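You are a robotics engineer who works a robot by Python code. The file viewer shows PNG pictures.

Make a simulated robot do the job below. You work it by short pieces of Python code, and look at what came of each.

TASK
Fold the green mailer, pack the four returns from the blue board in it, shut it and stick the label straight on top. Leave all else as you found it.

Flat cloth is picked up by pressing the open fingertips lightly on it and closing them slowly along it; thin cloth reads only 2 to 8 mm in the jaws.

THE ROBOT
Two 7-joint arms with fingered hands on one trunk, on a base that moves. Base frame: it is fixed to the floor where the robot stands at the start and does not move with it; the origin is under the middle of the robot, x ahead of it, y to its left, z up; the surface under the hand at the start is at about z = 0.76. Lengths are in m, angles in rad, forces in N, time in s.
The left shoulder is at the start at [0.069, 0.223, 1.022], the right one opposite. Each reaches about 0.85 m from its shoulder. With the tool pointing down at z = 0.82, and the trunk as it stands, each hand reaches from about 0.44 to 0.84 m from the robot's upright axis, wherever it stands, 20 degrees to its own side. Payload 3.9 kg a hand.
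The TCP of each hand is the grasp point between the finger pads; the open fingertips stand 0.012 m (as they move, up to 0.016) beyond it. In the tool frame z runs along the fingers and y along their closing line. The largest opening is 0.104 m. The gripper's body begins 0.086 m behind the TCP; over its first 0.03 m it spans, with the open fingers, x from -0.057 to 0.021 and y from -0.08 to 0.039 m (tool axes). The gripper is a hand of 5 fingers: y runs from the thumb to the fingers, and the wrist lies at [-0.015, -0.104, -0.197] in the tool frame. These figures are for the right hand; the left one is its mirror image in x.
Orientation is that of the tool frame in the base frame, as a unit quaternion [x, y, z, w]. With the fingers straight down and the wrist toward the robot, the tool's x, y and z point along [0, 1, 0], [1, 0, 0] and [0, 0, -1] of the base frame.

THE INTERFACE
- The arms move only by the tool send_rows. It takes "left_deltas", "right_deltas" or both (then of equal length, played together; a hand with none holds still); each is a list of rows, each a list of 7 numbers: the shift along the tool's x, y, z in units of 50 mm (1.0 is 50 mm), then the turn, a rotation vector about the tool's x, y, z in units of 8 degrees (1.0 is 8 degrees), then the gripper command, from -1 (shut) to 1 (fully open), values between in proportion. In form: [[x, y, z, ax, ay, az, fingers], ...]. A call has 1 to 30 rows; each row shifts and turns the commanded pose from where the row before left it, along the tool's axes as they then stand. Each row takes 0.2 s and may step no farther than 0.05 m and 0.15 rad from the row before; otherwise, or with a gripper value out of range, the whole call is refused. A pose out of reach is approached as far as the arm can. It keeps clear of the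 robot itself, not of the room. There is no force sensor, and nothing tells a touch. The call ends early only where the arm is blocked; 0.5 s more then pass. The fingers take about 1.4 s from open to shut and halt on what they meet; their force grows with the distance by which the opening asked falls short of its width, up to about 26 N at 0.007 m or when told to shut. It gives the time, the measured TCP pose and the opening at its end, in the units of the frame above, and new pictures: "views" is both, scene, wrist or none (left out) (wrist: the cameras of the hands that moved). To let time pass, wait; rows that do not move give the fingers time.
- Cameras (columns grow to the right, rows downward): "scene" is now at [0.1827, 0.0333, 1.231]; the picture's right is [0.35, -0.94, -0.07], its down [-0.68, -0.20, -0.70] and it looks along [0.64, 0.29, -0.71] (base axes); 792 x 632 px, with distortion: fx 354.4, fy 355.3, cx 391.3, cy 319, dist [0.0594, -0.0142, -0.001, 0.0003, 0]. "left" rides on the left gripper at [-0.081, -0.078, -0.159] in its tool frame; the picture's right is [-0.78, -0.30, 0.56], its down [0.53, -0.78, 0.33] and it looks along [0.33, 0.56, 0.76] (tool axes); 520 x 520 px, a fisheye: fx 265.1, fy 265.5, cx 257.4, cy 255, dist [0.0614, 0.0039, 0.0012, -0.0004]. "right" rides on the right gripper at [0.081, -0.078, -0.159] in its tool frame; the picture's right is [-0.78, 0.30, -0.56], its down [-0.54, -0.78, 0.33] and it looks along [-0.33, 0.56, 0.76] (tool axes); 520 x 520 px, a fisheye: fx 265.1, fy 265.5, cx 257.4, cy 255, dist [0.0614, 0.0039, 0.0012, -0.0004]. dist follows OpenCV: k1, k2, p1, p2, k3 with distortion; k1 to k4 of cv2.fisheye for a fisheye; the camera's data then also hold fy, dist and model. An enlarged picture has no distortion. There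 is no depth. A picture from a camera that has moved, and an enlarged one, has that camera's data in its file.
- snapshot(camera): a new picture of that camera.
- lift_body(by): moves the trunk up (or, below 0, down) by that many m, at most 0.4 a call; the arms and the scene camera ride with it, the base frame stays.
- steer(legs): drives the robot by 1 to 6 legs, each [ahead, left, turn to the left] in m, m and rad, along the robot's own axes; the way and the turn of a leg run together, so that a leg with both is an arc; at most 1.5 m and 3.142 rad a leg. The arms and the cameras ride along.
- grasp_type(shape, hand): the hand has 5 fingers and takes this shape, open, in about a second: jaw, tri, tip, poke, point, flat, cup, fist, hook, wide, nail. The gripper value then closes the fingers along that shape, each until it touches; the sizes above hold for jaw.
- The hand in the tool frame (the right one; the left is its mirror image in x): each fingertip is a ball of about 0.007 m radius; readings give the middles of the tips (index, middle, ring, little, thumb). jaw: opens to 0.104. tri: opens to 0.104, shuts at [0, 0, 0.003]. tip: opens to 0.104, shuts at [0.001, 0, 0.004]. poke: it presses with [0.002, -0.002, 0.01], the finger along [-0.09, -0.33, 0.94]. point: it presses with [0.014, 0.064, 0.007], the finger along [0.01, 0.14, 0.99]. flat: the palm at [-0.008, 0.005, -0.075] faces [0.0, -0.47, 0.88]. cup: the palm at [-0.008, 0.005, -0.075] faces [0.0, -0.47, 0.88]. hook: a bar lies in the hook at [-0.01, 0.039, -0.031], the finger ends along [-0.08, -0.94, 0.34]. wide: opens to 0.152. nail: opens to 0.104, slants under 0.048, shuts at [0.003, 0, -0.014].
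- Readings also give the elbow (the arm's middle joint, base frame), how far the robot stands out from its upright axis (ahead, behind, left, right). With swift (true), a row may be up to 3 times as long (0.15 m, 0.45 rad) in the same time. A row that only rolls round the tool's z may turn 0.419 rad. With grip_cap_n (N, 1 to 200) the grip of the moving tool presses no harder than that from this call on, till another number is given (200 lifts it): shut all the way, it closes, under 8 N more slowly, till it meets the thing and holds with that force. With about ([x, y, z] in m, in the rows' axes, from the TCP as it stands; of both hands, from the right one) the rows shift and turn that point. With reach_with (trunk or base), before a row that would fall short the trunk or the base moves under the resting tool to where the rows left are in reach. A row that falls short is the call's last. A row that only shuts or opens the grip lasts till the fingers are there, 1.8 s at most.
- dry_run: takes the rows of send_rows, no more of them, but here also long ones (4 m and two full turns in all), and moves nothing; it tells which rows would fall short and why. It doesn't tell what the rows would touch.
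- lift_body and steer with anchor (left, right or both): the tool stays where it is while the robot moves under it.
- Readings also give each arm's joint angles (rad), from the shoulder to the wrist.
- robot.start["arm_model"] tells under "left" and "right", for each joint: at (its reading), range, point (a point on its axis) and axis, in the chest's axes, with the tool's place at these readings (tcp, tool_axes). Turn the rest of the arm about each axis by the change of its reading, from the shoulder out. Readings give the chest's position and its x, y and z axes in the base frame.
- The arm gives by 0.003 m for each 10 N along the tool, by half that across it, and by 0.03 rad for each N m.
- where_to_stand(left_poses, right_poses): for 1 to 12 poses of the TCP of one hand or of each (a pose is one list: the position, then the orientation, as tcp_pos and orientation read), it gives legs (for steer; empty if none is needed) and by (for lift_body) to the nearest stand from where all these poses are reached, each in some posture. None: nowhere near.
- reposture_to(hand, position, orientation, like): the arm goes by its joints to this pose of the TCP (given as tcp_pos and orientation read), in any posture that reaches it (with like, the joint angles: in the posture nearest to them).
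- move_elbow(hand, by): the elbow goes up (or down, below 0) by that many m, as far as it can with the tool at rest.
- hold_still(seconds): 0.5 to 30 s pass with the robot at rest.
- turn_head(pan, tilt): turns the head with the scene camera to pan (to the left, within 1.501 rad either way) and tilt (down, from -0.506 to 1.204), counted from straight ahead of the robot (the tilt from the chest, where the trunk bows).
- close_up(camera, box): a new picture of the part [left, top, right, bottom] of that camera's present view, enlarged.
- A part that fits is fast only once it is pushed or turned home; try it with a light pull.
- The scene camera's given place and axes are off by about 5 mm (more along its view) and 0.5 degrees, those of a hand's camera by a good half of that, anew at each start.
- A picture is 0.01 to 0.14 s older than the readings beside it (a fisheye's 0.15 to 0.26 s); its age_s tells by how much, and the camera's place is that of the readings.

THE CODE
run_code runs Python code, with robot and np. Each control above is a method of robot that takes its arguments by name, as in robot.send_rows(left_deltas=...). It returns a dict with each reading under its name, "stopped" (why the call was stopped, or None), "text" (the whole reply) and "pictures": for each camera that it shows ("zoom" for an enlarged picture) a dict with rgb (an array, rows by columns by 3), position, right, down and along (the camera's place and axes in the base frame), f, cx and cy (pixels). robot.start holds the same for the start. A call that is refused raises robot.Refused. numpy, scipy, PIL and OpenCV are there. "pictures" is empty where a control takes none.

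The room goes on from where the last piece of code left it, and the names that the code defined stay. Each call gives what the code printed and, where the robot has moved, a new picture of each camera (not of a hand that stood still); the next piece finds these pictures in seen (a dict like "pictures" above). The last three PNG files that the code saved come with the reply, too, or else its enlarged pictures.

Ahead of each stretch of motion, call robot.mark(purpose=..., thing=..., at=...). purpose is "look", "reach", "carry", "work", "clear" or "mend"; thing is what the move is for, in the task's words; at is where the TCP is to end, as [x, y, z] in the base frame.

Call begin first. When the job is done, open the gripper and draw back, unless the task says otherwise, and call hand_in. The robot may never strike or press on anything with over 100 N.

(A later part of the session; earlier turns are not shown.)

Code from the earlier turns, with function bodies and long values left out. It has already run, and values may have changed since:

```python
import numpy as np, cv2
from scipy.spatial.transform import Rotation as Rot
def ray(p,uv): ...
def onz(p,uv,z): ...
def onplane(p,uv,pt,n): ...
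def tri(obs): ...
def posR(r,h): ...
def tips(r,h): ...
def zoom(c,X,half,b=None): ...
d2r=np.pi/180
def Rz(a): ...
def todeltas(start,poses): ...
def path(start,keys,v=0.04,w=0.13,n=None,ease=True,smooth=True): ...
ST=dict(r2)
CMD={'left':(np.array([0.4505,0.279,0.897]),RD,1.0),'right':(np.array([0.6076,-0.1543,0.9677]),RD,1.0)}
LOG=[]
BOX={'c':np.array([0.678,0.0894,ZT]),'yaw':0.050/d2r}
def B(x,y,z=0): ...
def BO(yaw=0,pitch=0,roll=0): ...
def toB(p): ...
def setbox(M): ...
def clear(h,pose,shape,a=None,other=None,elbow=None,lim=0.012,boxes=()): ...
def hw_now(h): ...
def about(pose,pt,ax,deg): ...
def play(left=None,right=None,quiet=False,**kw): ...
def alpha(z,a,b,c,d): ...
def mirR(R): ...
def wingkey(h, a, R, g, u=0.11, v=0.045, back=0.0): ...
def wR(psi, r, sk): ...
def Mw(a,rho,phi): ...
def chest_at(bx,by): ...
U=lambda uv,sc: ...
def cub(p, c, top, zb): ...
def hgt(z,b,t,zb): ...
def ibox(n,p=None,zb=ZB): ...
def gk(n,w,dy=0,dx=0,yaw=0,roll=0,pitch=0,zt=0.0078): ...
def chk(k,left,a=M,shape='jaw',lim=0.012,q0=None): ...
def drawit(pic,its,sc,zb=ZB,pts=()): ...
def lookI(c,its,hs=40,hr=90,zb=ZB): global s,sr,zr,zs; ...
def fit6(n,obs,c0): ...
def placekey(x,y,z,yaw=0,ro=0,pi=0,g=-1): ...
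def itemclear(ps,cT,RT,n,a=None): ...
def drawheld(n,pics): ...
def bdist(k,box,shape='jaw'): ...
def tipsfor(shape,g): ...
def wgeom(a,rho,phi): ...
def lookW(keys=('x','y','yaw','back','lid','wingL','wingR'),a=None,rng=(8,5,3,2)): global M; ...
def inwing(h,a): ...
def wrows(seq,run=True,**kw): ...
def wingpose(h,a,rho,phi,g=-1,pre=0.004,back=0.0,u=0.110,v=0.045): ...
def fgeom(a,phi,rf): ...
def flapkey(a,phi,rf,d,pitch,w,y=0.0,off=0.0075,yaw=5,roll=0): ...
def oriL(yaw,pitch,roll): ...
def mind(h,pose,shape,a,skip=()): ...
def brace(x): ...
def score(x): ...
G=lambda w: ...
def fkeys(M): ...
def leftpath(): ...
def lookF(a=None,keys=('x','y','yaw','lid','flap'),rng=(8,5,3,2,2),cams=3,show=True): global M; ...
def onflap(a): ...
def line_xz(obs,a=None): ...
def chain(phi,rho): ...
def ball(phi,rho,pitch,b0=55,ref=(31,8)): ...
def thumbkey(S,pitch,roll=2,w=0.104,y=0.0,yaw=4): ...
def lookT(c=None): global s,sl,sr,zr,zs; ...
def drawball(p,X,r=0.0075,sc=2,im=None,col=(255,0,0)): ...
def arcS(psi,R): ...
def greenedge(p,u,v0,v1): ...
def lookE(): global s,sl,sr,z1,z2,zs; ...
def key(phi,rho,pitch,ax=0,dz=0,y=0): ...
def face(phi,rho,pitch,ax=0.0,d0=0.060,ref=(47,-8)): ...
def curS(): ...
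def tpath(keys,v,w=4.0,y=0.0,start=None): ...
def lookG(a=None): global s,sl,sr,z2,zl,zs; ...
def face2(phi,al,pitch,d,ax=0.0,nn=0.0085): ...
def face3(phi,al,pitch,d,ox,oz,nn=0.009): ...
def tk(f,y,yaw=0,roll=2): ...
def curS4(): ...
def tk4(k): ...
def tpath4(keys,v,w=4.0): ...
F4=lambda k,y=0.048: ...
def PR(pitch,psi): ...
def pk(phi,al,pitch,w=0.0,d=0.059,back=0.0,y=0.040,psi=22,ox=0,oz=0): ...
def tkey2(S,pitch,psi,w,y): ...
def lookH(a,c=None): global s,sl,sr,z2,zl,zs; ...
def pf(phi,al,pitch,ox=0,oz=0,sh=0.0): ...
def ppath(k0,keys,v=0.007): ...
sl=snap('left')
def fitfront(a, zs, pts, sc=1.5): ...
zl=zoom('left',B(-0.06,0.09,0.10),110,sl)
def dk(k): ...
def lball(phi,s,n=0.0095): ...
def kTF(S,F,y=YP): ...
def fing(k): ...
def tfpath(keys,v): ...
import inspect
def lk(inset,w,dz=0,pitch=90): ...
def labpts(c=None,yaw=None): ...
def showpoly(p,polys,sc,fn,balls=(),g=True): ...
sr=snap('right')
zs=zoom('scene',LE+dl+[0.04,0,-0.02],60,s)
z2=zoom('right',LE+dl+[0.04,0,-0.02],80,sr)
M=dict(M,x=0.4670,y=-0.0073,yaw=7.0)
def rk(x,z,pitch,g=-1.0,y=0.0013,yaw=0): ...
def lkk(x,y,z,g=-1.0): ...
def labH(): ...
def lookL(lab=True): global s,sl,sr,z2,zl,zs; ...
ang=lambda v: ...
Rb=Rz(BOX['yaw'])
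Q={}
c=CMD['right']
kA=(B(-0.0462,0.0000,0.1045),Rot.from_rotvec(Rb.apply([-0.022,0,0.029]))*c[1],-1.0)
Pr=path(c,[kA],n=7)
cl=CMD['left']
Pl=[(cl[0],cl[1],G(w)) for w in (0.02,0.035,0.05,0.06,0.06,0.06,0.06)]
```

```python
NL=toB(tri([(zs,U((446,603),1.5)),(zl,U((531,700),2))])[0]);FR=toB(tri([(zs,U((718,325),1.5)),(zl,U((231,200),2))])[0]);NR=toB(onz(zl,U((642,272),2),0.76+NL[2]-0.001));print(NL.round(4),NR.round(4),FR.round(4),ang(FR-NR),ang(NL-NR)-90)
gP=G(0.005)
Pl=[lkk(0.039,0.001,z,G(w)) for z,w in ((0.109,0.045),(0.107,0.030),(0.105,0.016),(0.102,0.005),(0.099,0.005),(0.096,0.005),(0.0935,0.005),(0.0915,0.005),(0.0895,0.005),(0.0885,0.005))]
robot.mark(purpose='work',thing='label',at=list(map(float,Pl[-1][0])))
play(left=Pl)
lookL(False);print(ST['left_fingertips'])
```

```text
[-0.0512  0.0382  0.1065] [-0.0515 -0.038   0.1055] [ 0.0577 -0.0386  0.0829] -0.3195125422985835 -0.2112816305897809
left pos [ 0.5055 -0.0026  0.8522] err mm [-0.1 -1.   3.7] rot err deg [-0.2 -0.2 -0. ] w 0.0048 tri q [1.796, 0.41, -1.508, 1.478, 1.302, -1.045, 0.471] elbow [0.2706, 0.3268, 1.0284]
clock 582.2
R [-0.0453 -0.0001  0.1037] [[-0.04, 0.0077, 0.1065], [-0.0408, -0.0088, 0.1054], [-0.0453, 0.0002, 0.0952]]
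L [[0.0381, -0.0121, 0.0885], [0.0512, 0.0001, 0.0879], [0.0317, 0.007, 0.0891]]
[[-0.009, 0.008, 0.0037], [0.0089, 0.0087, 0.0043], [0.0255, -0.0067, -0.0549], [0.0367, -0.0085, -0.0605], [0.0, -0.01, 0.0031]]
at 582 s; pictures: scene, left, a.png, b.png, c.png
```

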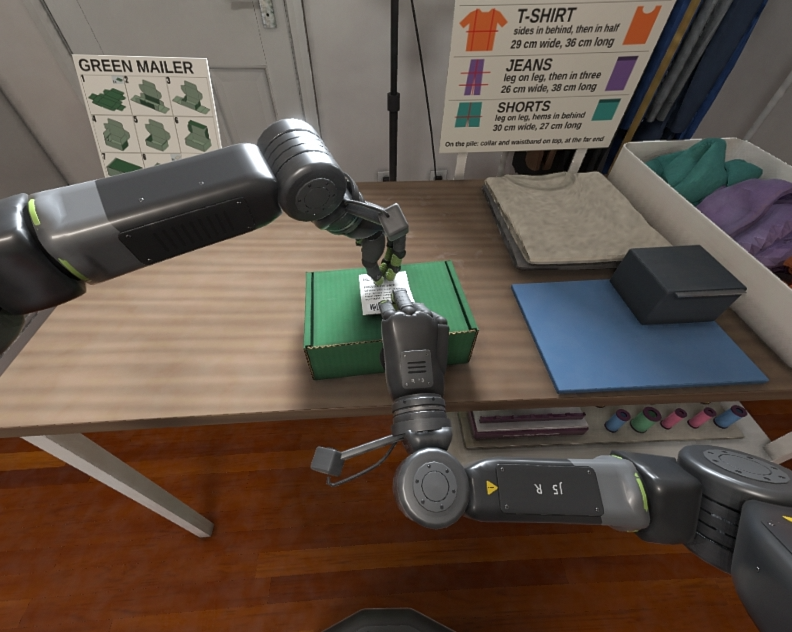

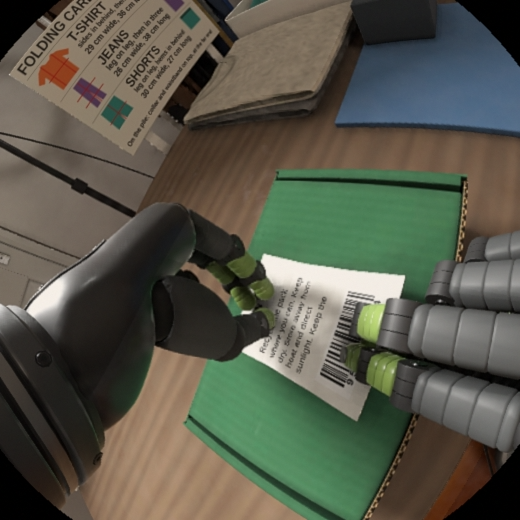

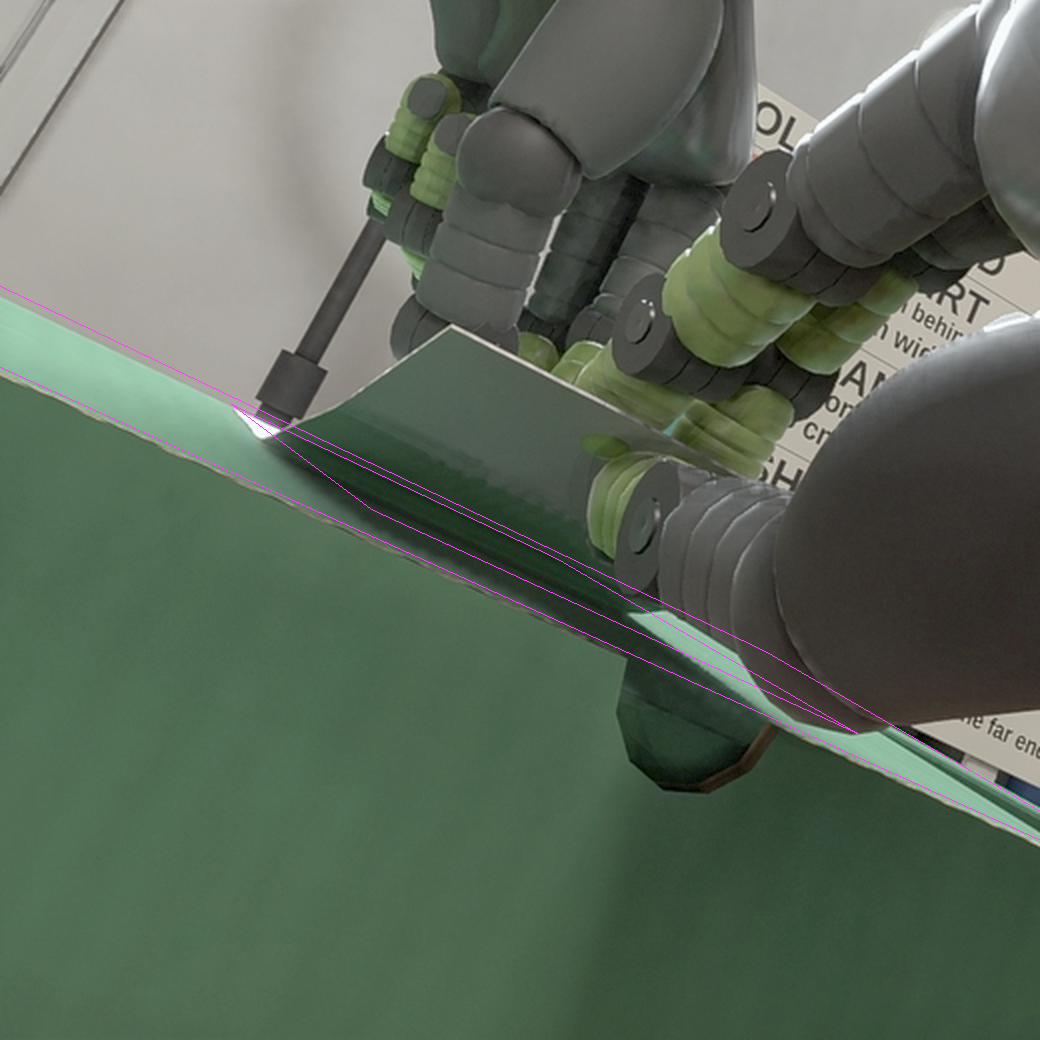

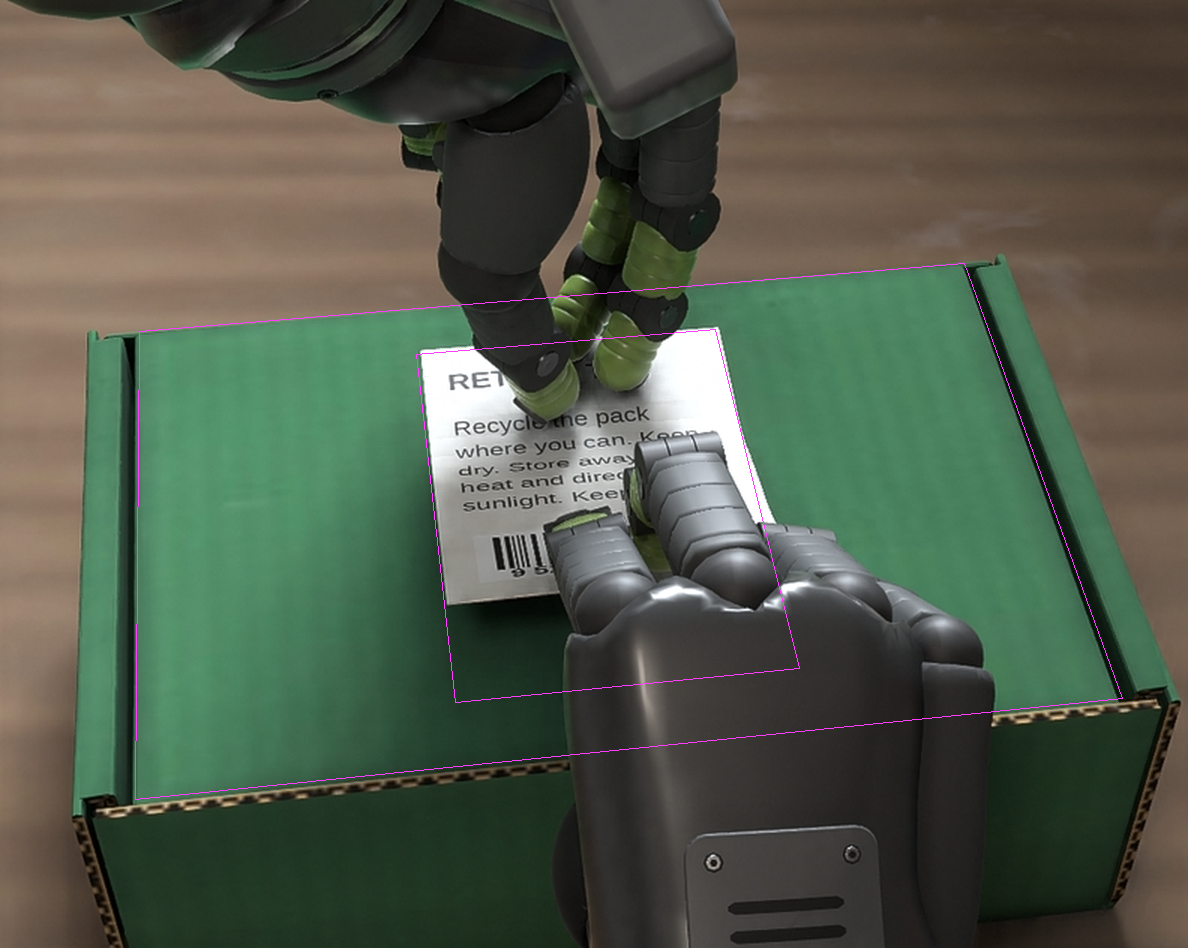

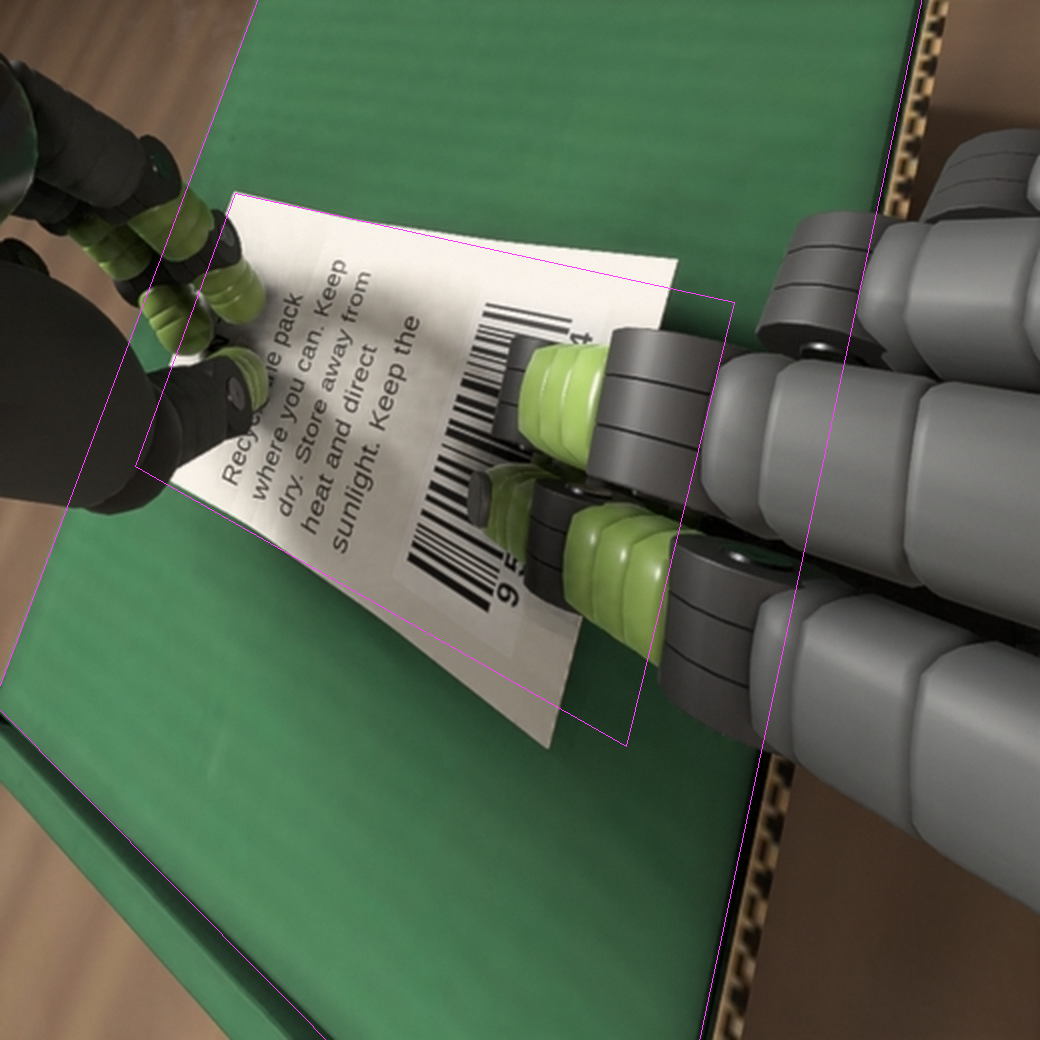

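```python
c=CMD['right']
kO=(c[0]+c[1].apply([0,0.0085,0]),c[1],G(0.016))
kW=(kO[0]+Rb.apply([-0.040,0,0.001]),c[1],G(0.018))
kX=(B(-0.125,-0.035,0.135),BO(0,66,0),G(0.05))
Pr=path(c,[kO],n=3)+[kO]+path(kO,[kW,kX],v=0.012)
L=hw_now('left')
for p in Pr: print(toB(p[0]).round(4),round(p[2],2),clear('right',p,'tri',M,other=L))
print(robot.dry_run(right_deltas=todeltas(c,Pr))['text'][:60])
robot.mark(purpose='clear',thing='label',at=list(map(float,kX[0])))
play(right=Pr)
lookL(False)
```

```text
[-0.0455 -0.0001  0.1065] -0.92 front:t2 7,t3 9 | lid:t2 2,t3 4 | flap:t2 4,t3 5
[-0.044  -0.0003  0.1105] -0.77 front:t2 8,t3 10 | lid:t2 4,t3 5 | flap:t2 5,t3 7 | OTHER:i3-t2 40
[-0.0433 -0.0005  0.1125] -0.69 front:t2 9,t3 10 | lid:t2 4,t3 6 | flap:t2 6,t3 7 | OTHER:i3-t2 38
[-0.0433 -0.0005  0.1125] -0.69 front:t2 9,t3 10 | lid:t2 4,t3 6 | flap:t2 6,t3 7 | OTHER:i3-t2 38
[-0.0494  0.0002  0.1125] -0.69 front:t2 8,t3 10 | lid:t2 5,t3 6 | flap:t2 6,t3 8
[-0.0612  0.0007  0.1127] -0.68 front:t3 10 | lid:t3 7,t2 11 | flap:t3 8,t2 11
[-0.0721  0.0005  0.113 ] -0.67 front:t3 11 | lid:t3 7 | flap:t3 9
[-0.0818 -0.0003  0.1134] -0.66 lid:t3 11 | flap:t3 11
[-0.0906 -0.0022  0.1145] -0.56 
[-0.0992 -0.0065  0.1172] -0.44 
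[-0.1074 -0.0128  0.1211] -0.33 
[-0.115  -0.0207  0.1261] -0.21 
[-0.1219 -0.03    0.1319] -0.1 
[-0.125 -0.035  0.135] -0.04 
every row is in reach
right fingertips at the last pose, as 
right pos [ 0.3482 -0.0599  0.8952] err mm [ 1.  -2.6  0.2] rot err deg [ 0.3 -0.3 -0.3] w 0.0532 tri q [1.042, 0.6, -1.541, 2.438, -0.941, -1.592, 1.372] elbow [0.1677, -0.3968, 0.835]
clock 585.5
R [-0.1243 -0.0377  0.1352] [[-0.1079, -0.0285, 0.1634], [-0.1075, -0.0465, 0.1625], [-0.1367, -0.0374, 0.0999]]
L [[0.0383, -0.0154, 0.0909], [0.0513, -0.0022, 0.0909], [0.031, 0.0053, 0.0903]]
at 586 s; pictures: scene, right, a.png, b.png, c.png
```

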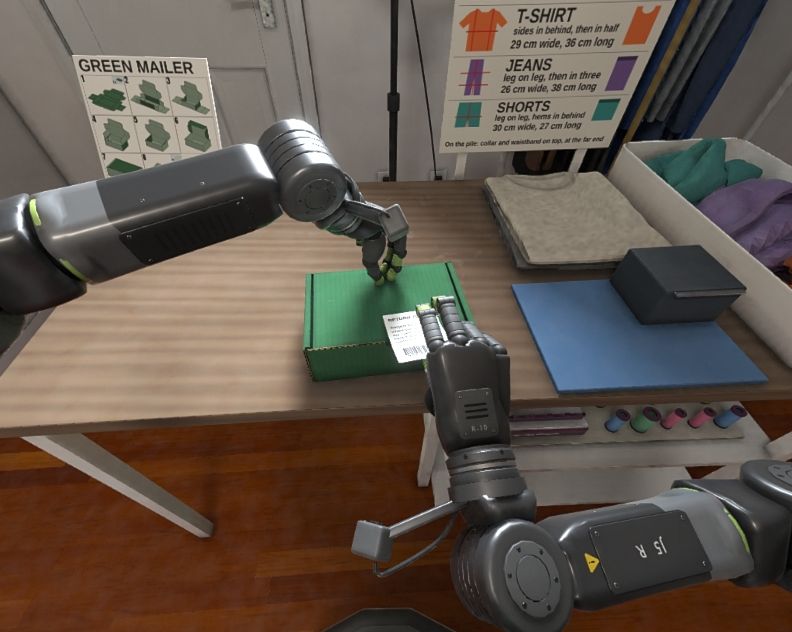

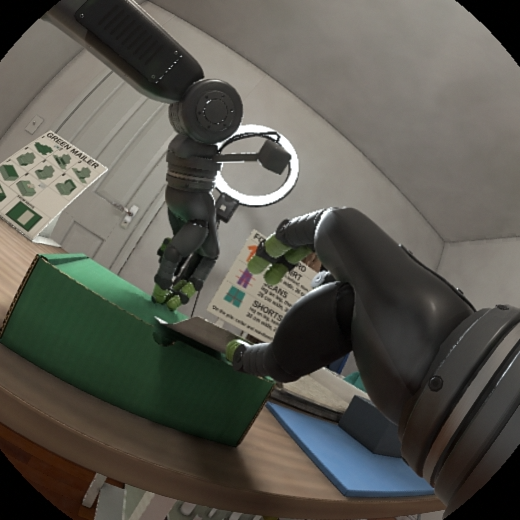

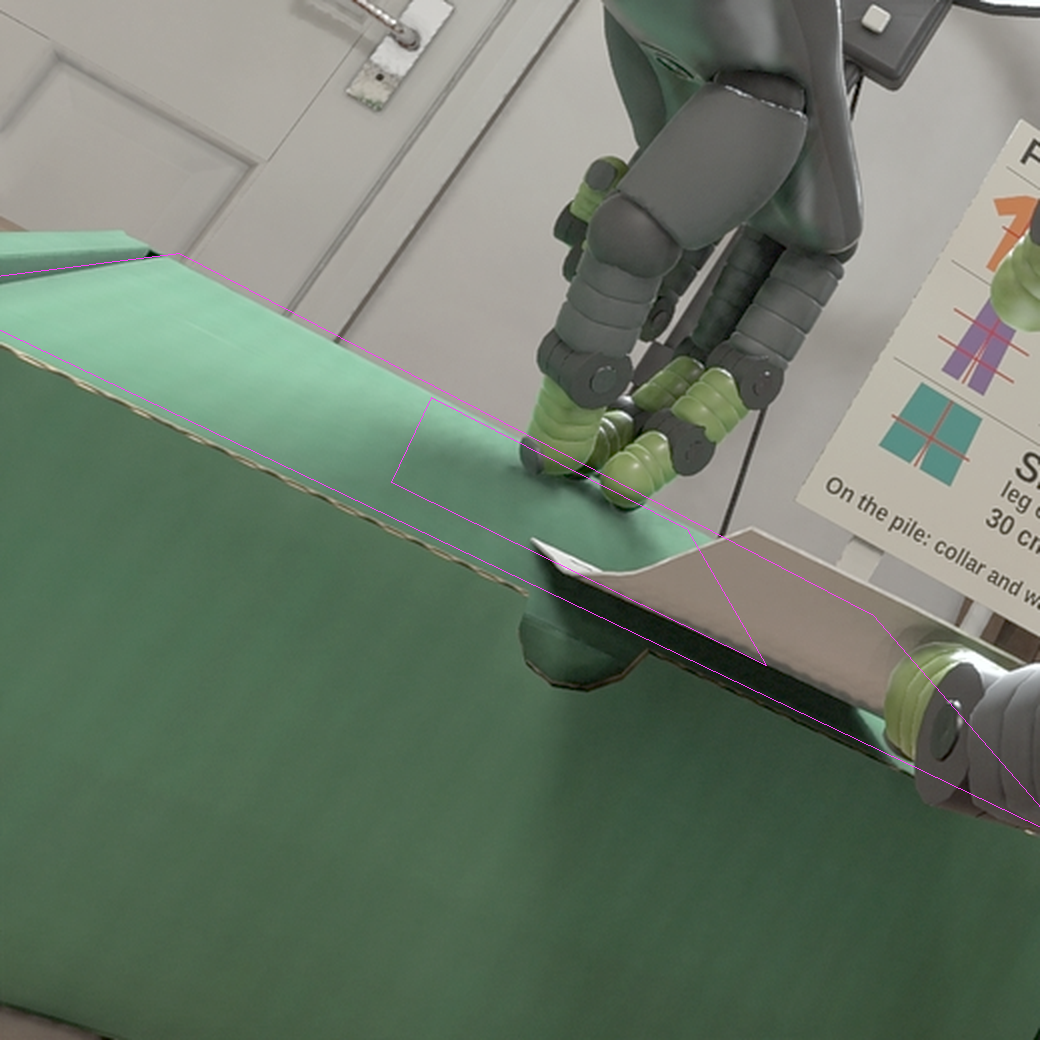

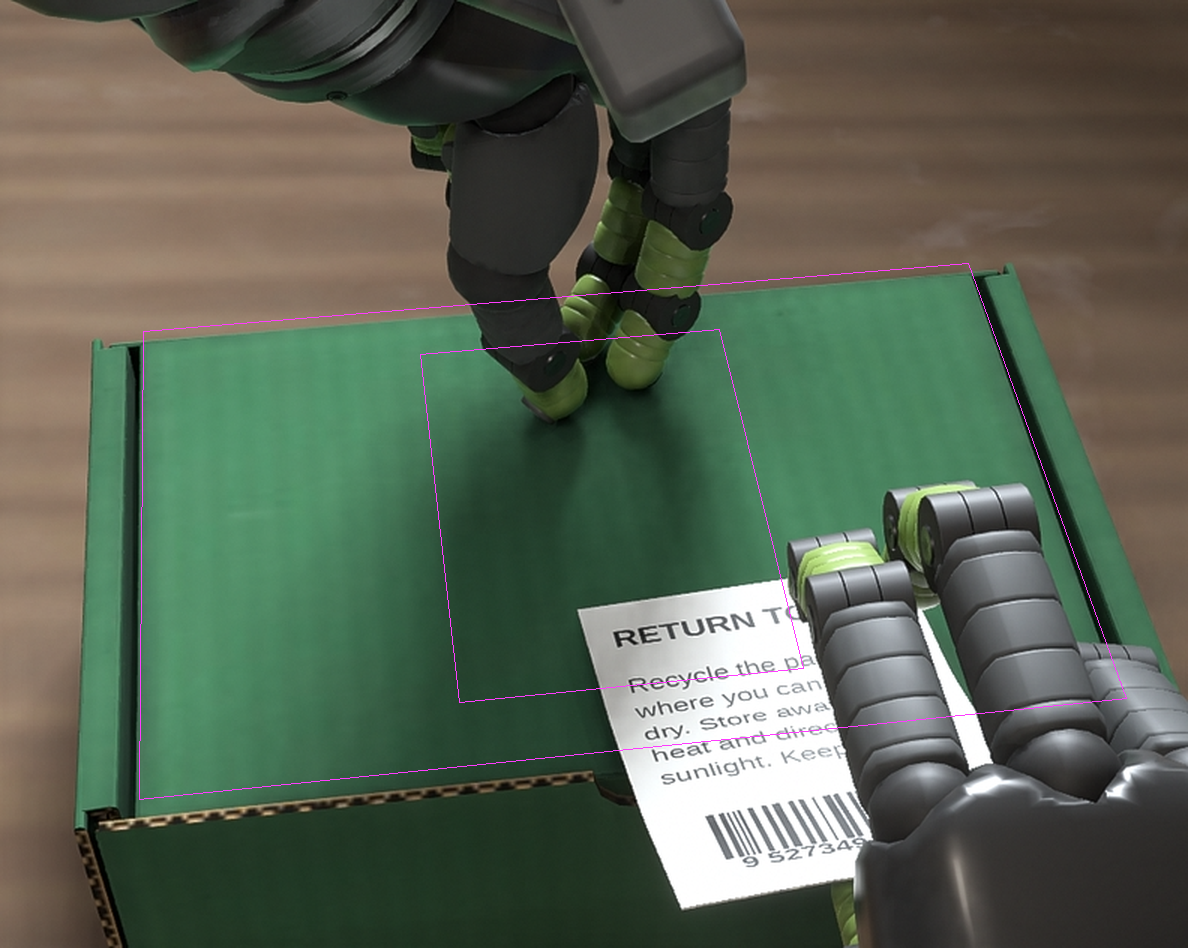

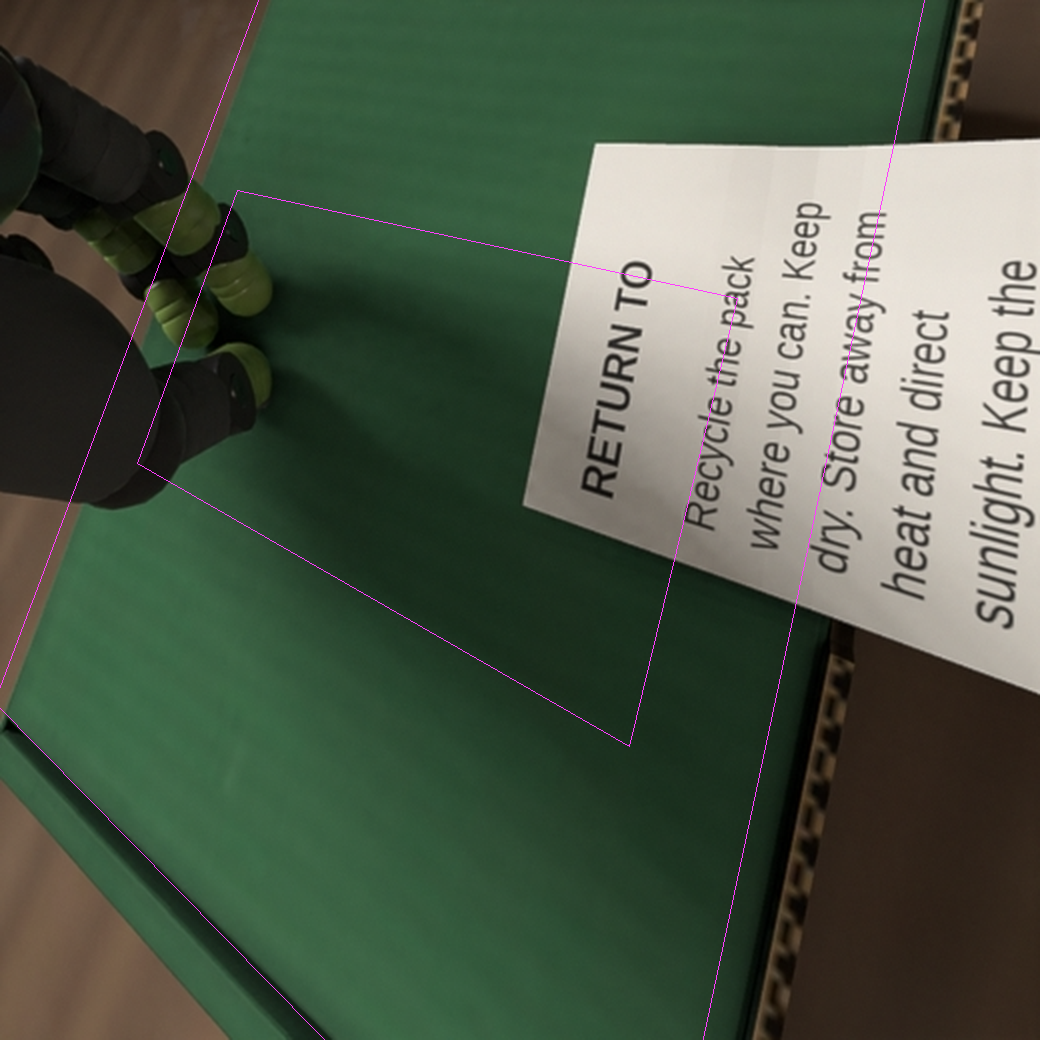

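```python
for r in LOG[-4:]:
    print(r['clock'],'L',toB(posR(r,'left')[0]).round(4),r['left_joint angles'],'chest',r['chest position'],np.round(r['chest axes'][0],4),r['left_fingertips'][0],r['left_fingertips'][4])
print('cmd L',toB(CMD['left'][0]).round(4))
NL=toB(tri([(zs,U((682,909),1.5)),(z2,U((752,528),2))])[0]);FL=toB(tri([(zs,U((578,610),1.5)),(zl,U((523,505),2)),(z2,U((531,539),2))])[0]);FR=toB(onz(zl,U((595,143),2),0.76+FL[2]))
print(NL.round(4),FL.round(4),FR.round(4),'yaw',ang(FL-NL),ang(FL-FR)-90,'rel thumb',(NL-toB(tips(ST,'right')[4])).round(4))
for nm,uv,z in (('lid BL',(139,342),0.8422),('lid BR',(972,274),0.8422),('wall TL',(76,828),0.8415)): print(nm,toB(onz(zs,U(uv,1.5),z)).round(4))
za=zoom('right',B(-0.125,-0.035,0.10),55,sr);showpoly(za,[],2,'a')
zb=zoom('right',B(0.04,0,0.085),30,sr);showpoly(zb,[],2,'b')
zc=zoom('left',B(-0.09,-0.03,0.095),130,sl);showpoly(zc,[],2,'c',g=False)
```

```text
577.2 L [ 0.0393 -0.0001  0.1108] [1.829, 0.407, -1.499, 1.471, 1.337, -1.073, 0.461] chest [-0.0768, -0.0055, 1.0305] [ 0.9781 -0.0006 -0.2082] [-0.0082, 0.0023, 0.0014] [0.0002, 0.0101, -0.004]
579.0 L [ 0.0393 -0.0001  0.1105] [1.829, 0.407, -1.499, 1.471, 1.337, -1.073, 0.461] chest [-0.0768, -0.0055, 1.0305] [ 0.9781 -0.0006 -0.2082] [-0.0089, 0.0364, 0.0042] [-0.0003, -0.0373, 0.0031]
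582.2 L [ 0.0388 -0.      0.0922] [1.796, 0.41, -1.508, 1.478, 1.302, -1.045, 0.471] chest [-0.0786, -0.0051, 1.0299] [ 0.9782 -0.0006 -0.2075] [-0.009, 0.008, 0.0037] [0.0, -0.01, 0.0031]
585.5 L [ 0.0381 -0.0018  0.0935] [1.796, 0.408, -1.51, 1.477, 1.3, -1.044, 0.471] chest [-0.0789, -0.0056, 1.03] [ 0.9783 -0.0005 -0.2072] [-0.0095, 0.0098, 0.0027] [0.0, -0.01, 0.0031]
cmd L [0.039  0.001  0.0885]
[-0.1393  0.0017  0.1119] [-0.0322  0.0094  0.0787] [-0.0271 -0.0657  0.0787] yaw 4.100019263324224 3.834381754271334 rel thumb [-0.0027  0.0392  0.0121]
lid BL [0.0711 0.1086 0.0822]
lid BR [ 0.0705 -0.1073  0.0822]
wall TL [-0.0816  0.1202  0.0815]
at 586 s; pictures: a.png, b.png, c.png
```

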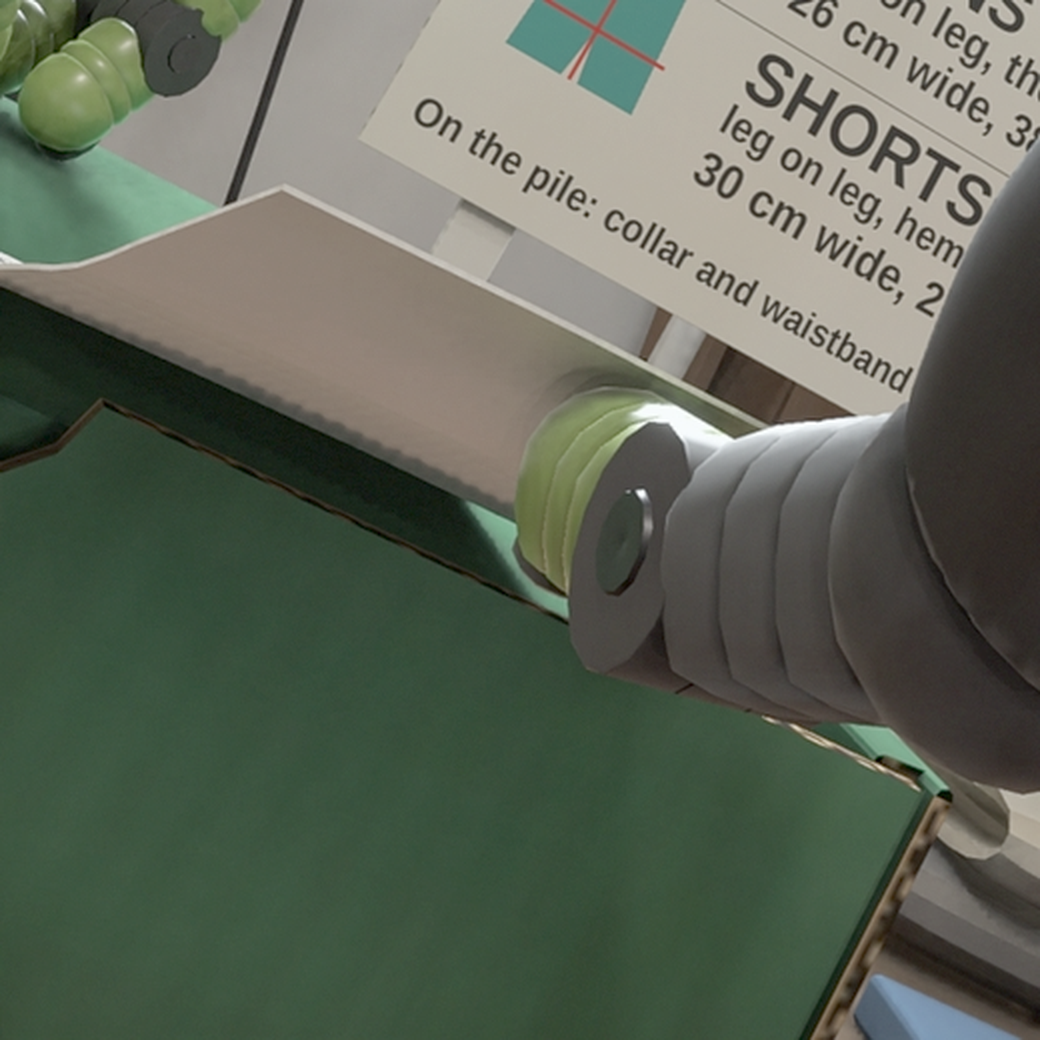

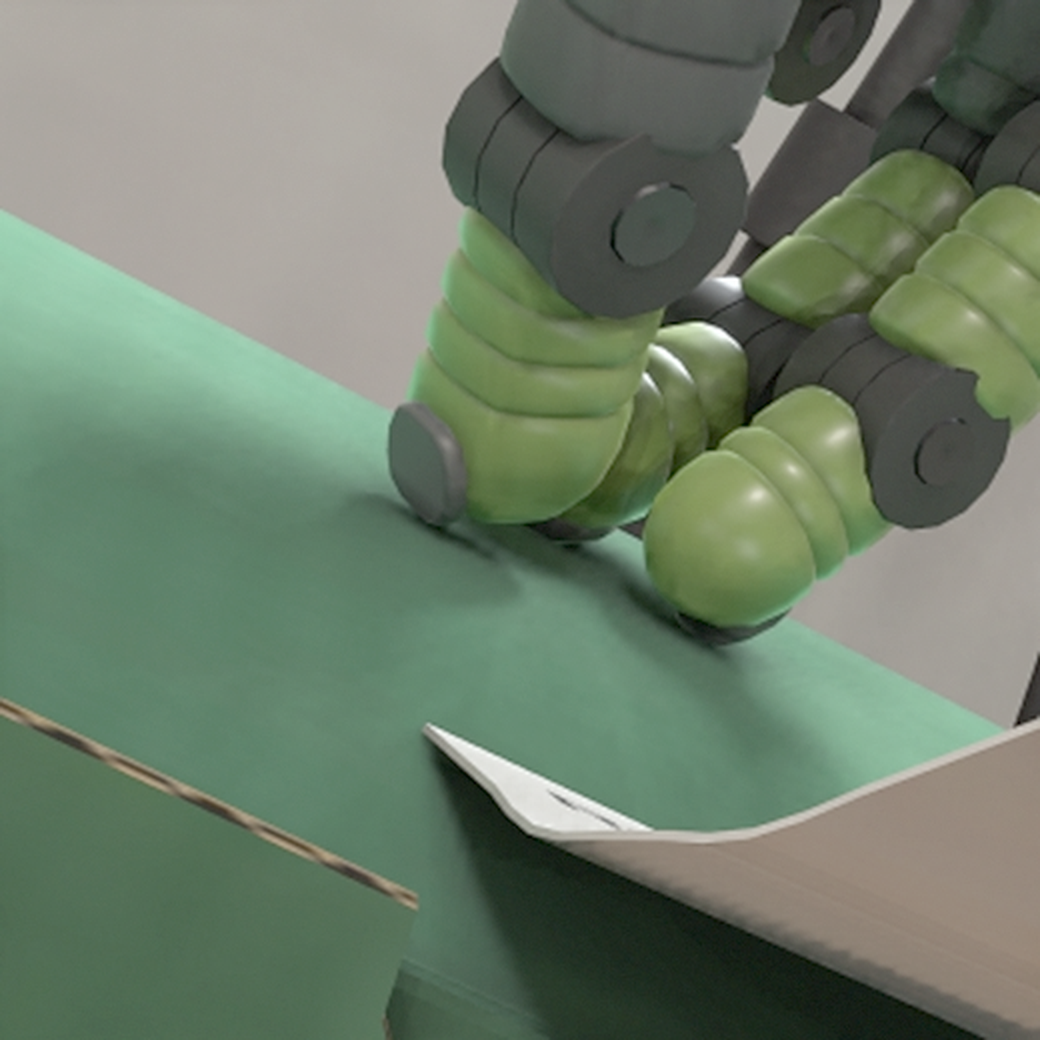

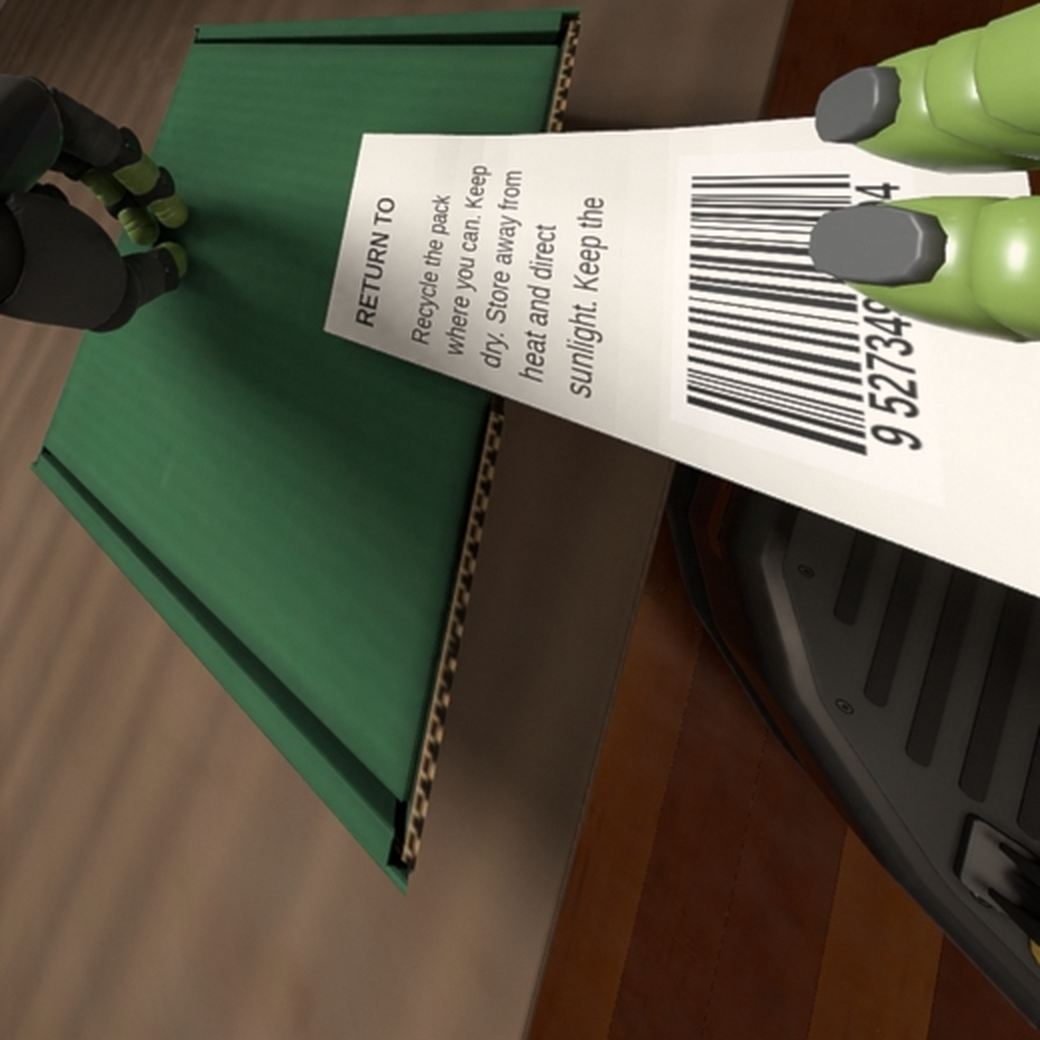

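```python
n=np.cross(Rb.apply(FL-NL),[0,0,1]);n/=np.linalg.norm(n);P0=B(*NL)
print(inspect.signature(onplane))
pts=[(za,(283,186)),(za,(80,265)),(za,(35,268)),(zb,(760,835)),(zb,(705,840)),(zb,(532,832)),(zb,(495,795)),(zb,(425,725))]
E=[]
for p,uv in pts:
    o=np.array(p['position']);v=ray(p,U(uv,2))[0];X=o+v*((P0-o)@n)/(v@n);E.append(toB(X));print(toB(X).round(4))
print(toB(tips(ST,'right')[4]).round(4))
```

```text
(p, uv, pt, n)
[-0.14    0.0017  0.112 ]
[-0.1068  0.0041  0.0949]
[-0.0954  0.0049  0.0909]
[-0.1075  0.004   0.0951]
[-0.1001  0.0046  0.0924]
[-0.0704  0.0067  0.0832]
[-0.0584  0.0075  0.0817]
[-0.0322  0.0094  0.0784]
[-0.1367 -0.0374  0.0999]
at 586 s; pictures: none, as the robot has not moved
```

```python
M=dict(M,x=M['x']-0.0037*np.cos(7*d2r),y=M['y']-0.0037*np.sin(7*d2r)+0.0004,yaw=6.9);setbox(M);Rb=Rz(BOX['yaw'])
TGT=np.array([B(x,y,z) for x,y,z in((0.058,0.0383,0.082),(0.058,-0.0383,0.082),(-0.058,-0.0383,0.079),(-0.058,0.0383,0.079))])
LID=np.array([B(x,y,z) for x,y,z in((0.075,0.1075,0.0822),(0.075,-0.1075,0.0822),(-0.0745,-0.1075,0.078),(-0.0745,0.1075,0.078))])
c=CMD['right'];Th=c[0]+c[1].apply(tipsfor('tri',c[2])[0][4])
k=about(c,Th,[0,0,1],-4);k=(k[0]+Rb.apply([0.030,0.003,0]),k[1],k[2])
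Pr=path(c,[k],n=7);cl=CMD['left'];Pl=path(cl,[(cl[0]+[0,0,0.026],cl[1],cl[2])],n=4)
robot.mark(purpose='mend',thing='label',at=list(map(float,k[0])))
play(left=Pl,right=Pr)
lookL(False)
```

```text
left pos [ 0.5058 -0.0032  0.8737] err mm [ 0.2 -1.6 -0.8] rot err deg [-0.2  0.1 -0.2] w 0.0057 tri q [1.827, 0.403, -1.484, 1.468, 1.335, -1.087, 0.457] elbow [0.2683, 0.3287, 1.0377]
right pos [ 0.3782 -0.0515  0.8953] err mm [ 1.5 -0.1  0.3] rot err deg [0.  0.1 0.1] w 0.05 tri q [1.059, 0.531, -1.48, 2.34, -0.887, -1.604, 1.349] elbow [0.1808, -0.3793, 0.8308]
clock 587.8
R [-0.0898 -0.0336  0.1353] [[-0.0726, -0.0253, 0.1634], [-0.0733, -0.0433, 0.1625], [-0.101, -0.0338, 0.1037]]
L [[0.0429, -0.0143, 0.1089], [0.0551, -0.0021, 0.1105], [0.0356, 0.0061, 0.1106]]
at 588 s; pictures: scene, right, left, a.png, b.png, c.png
```

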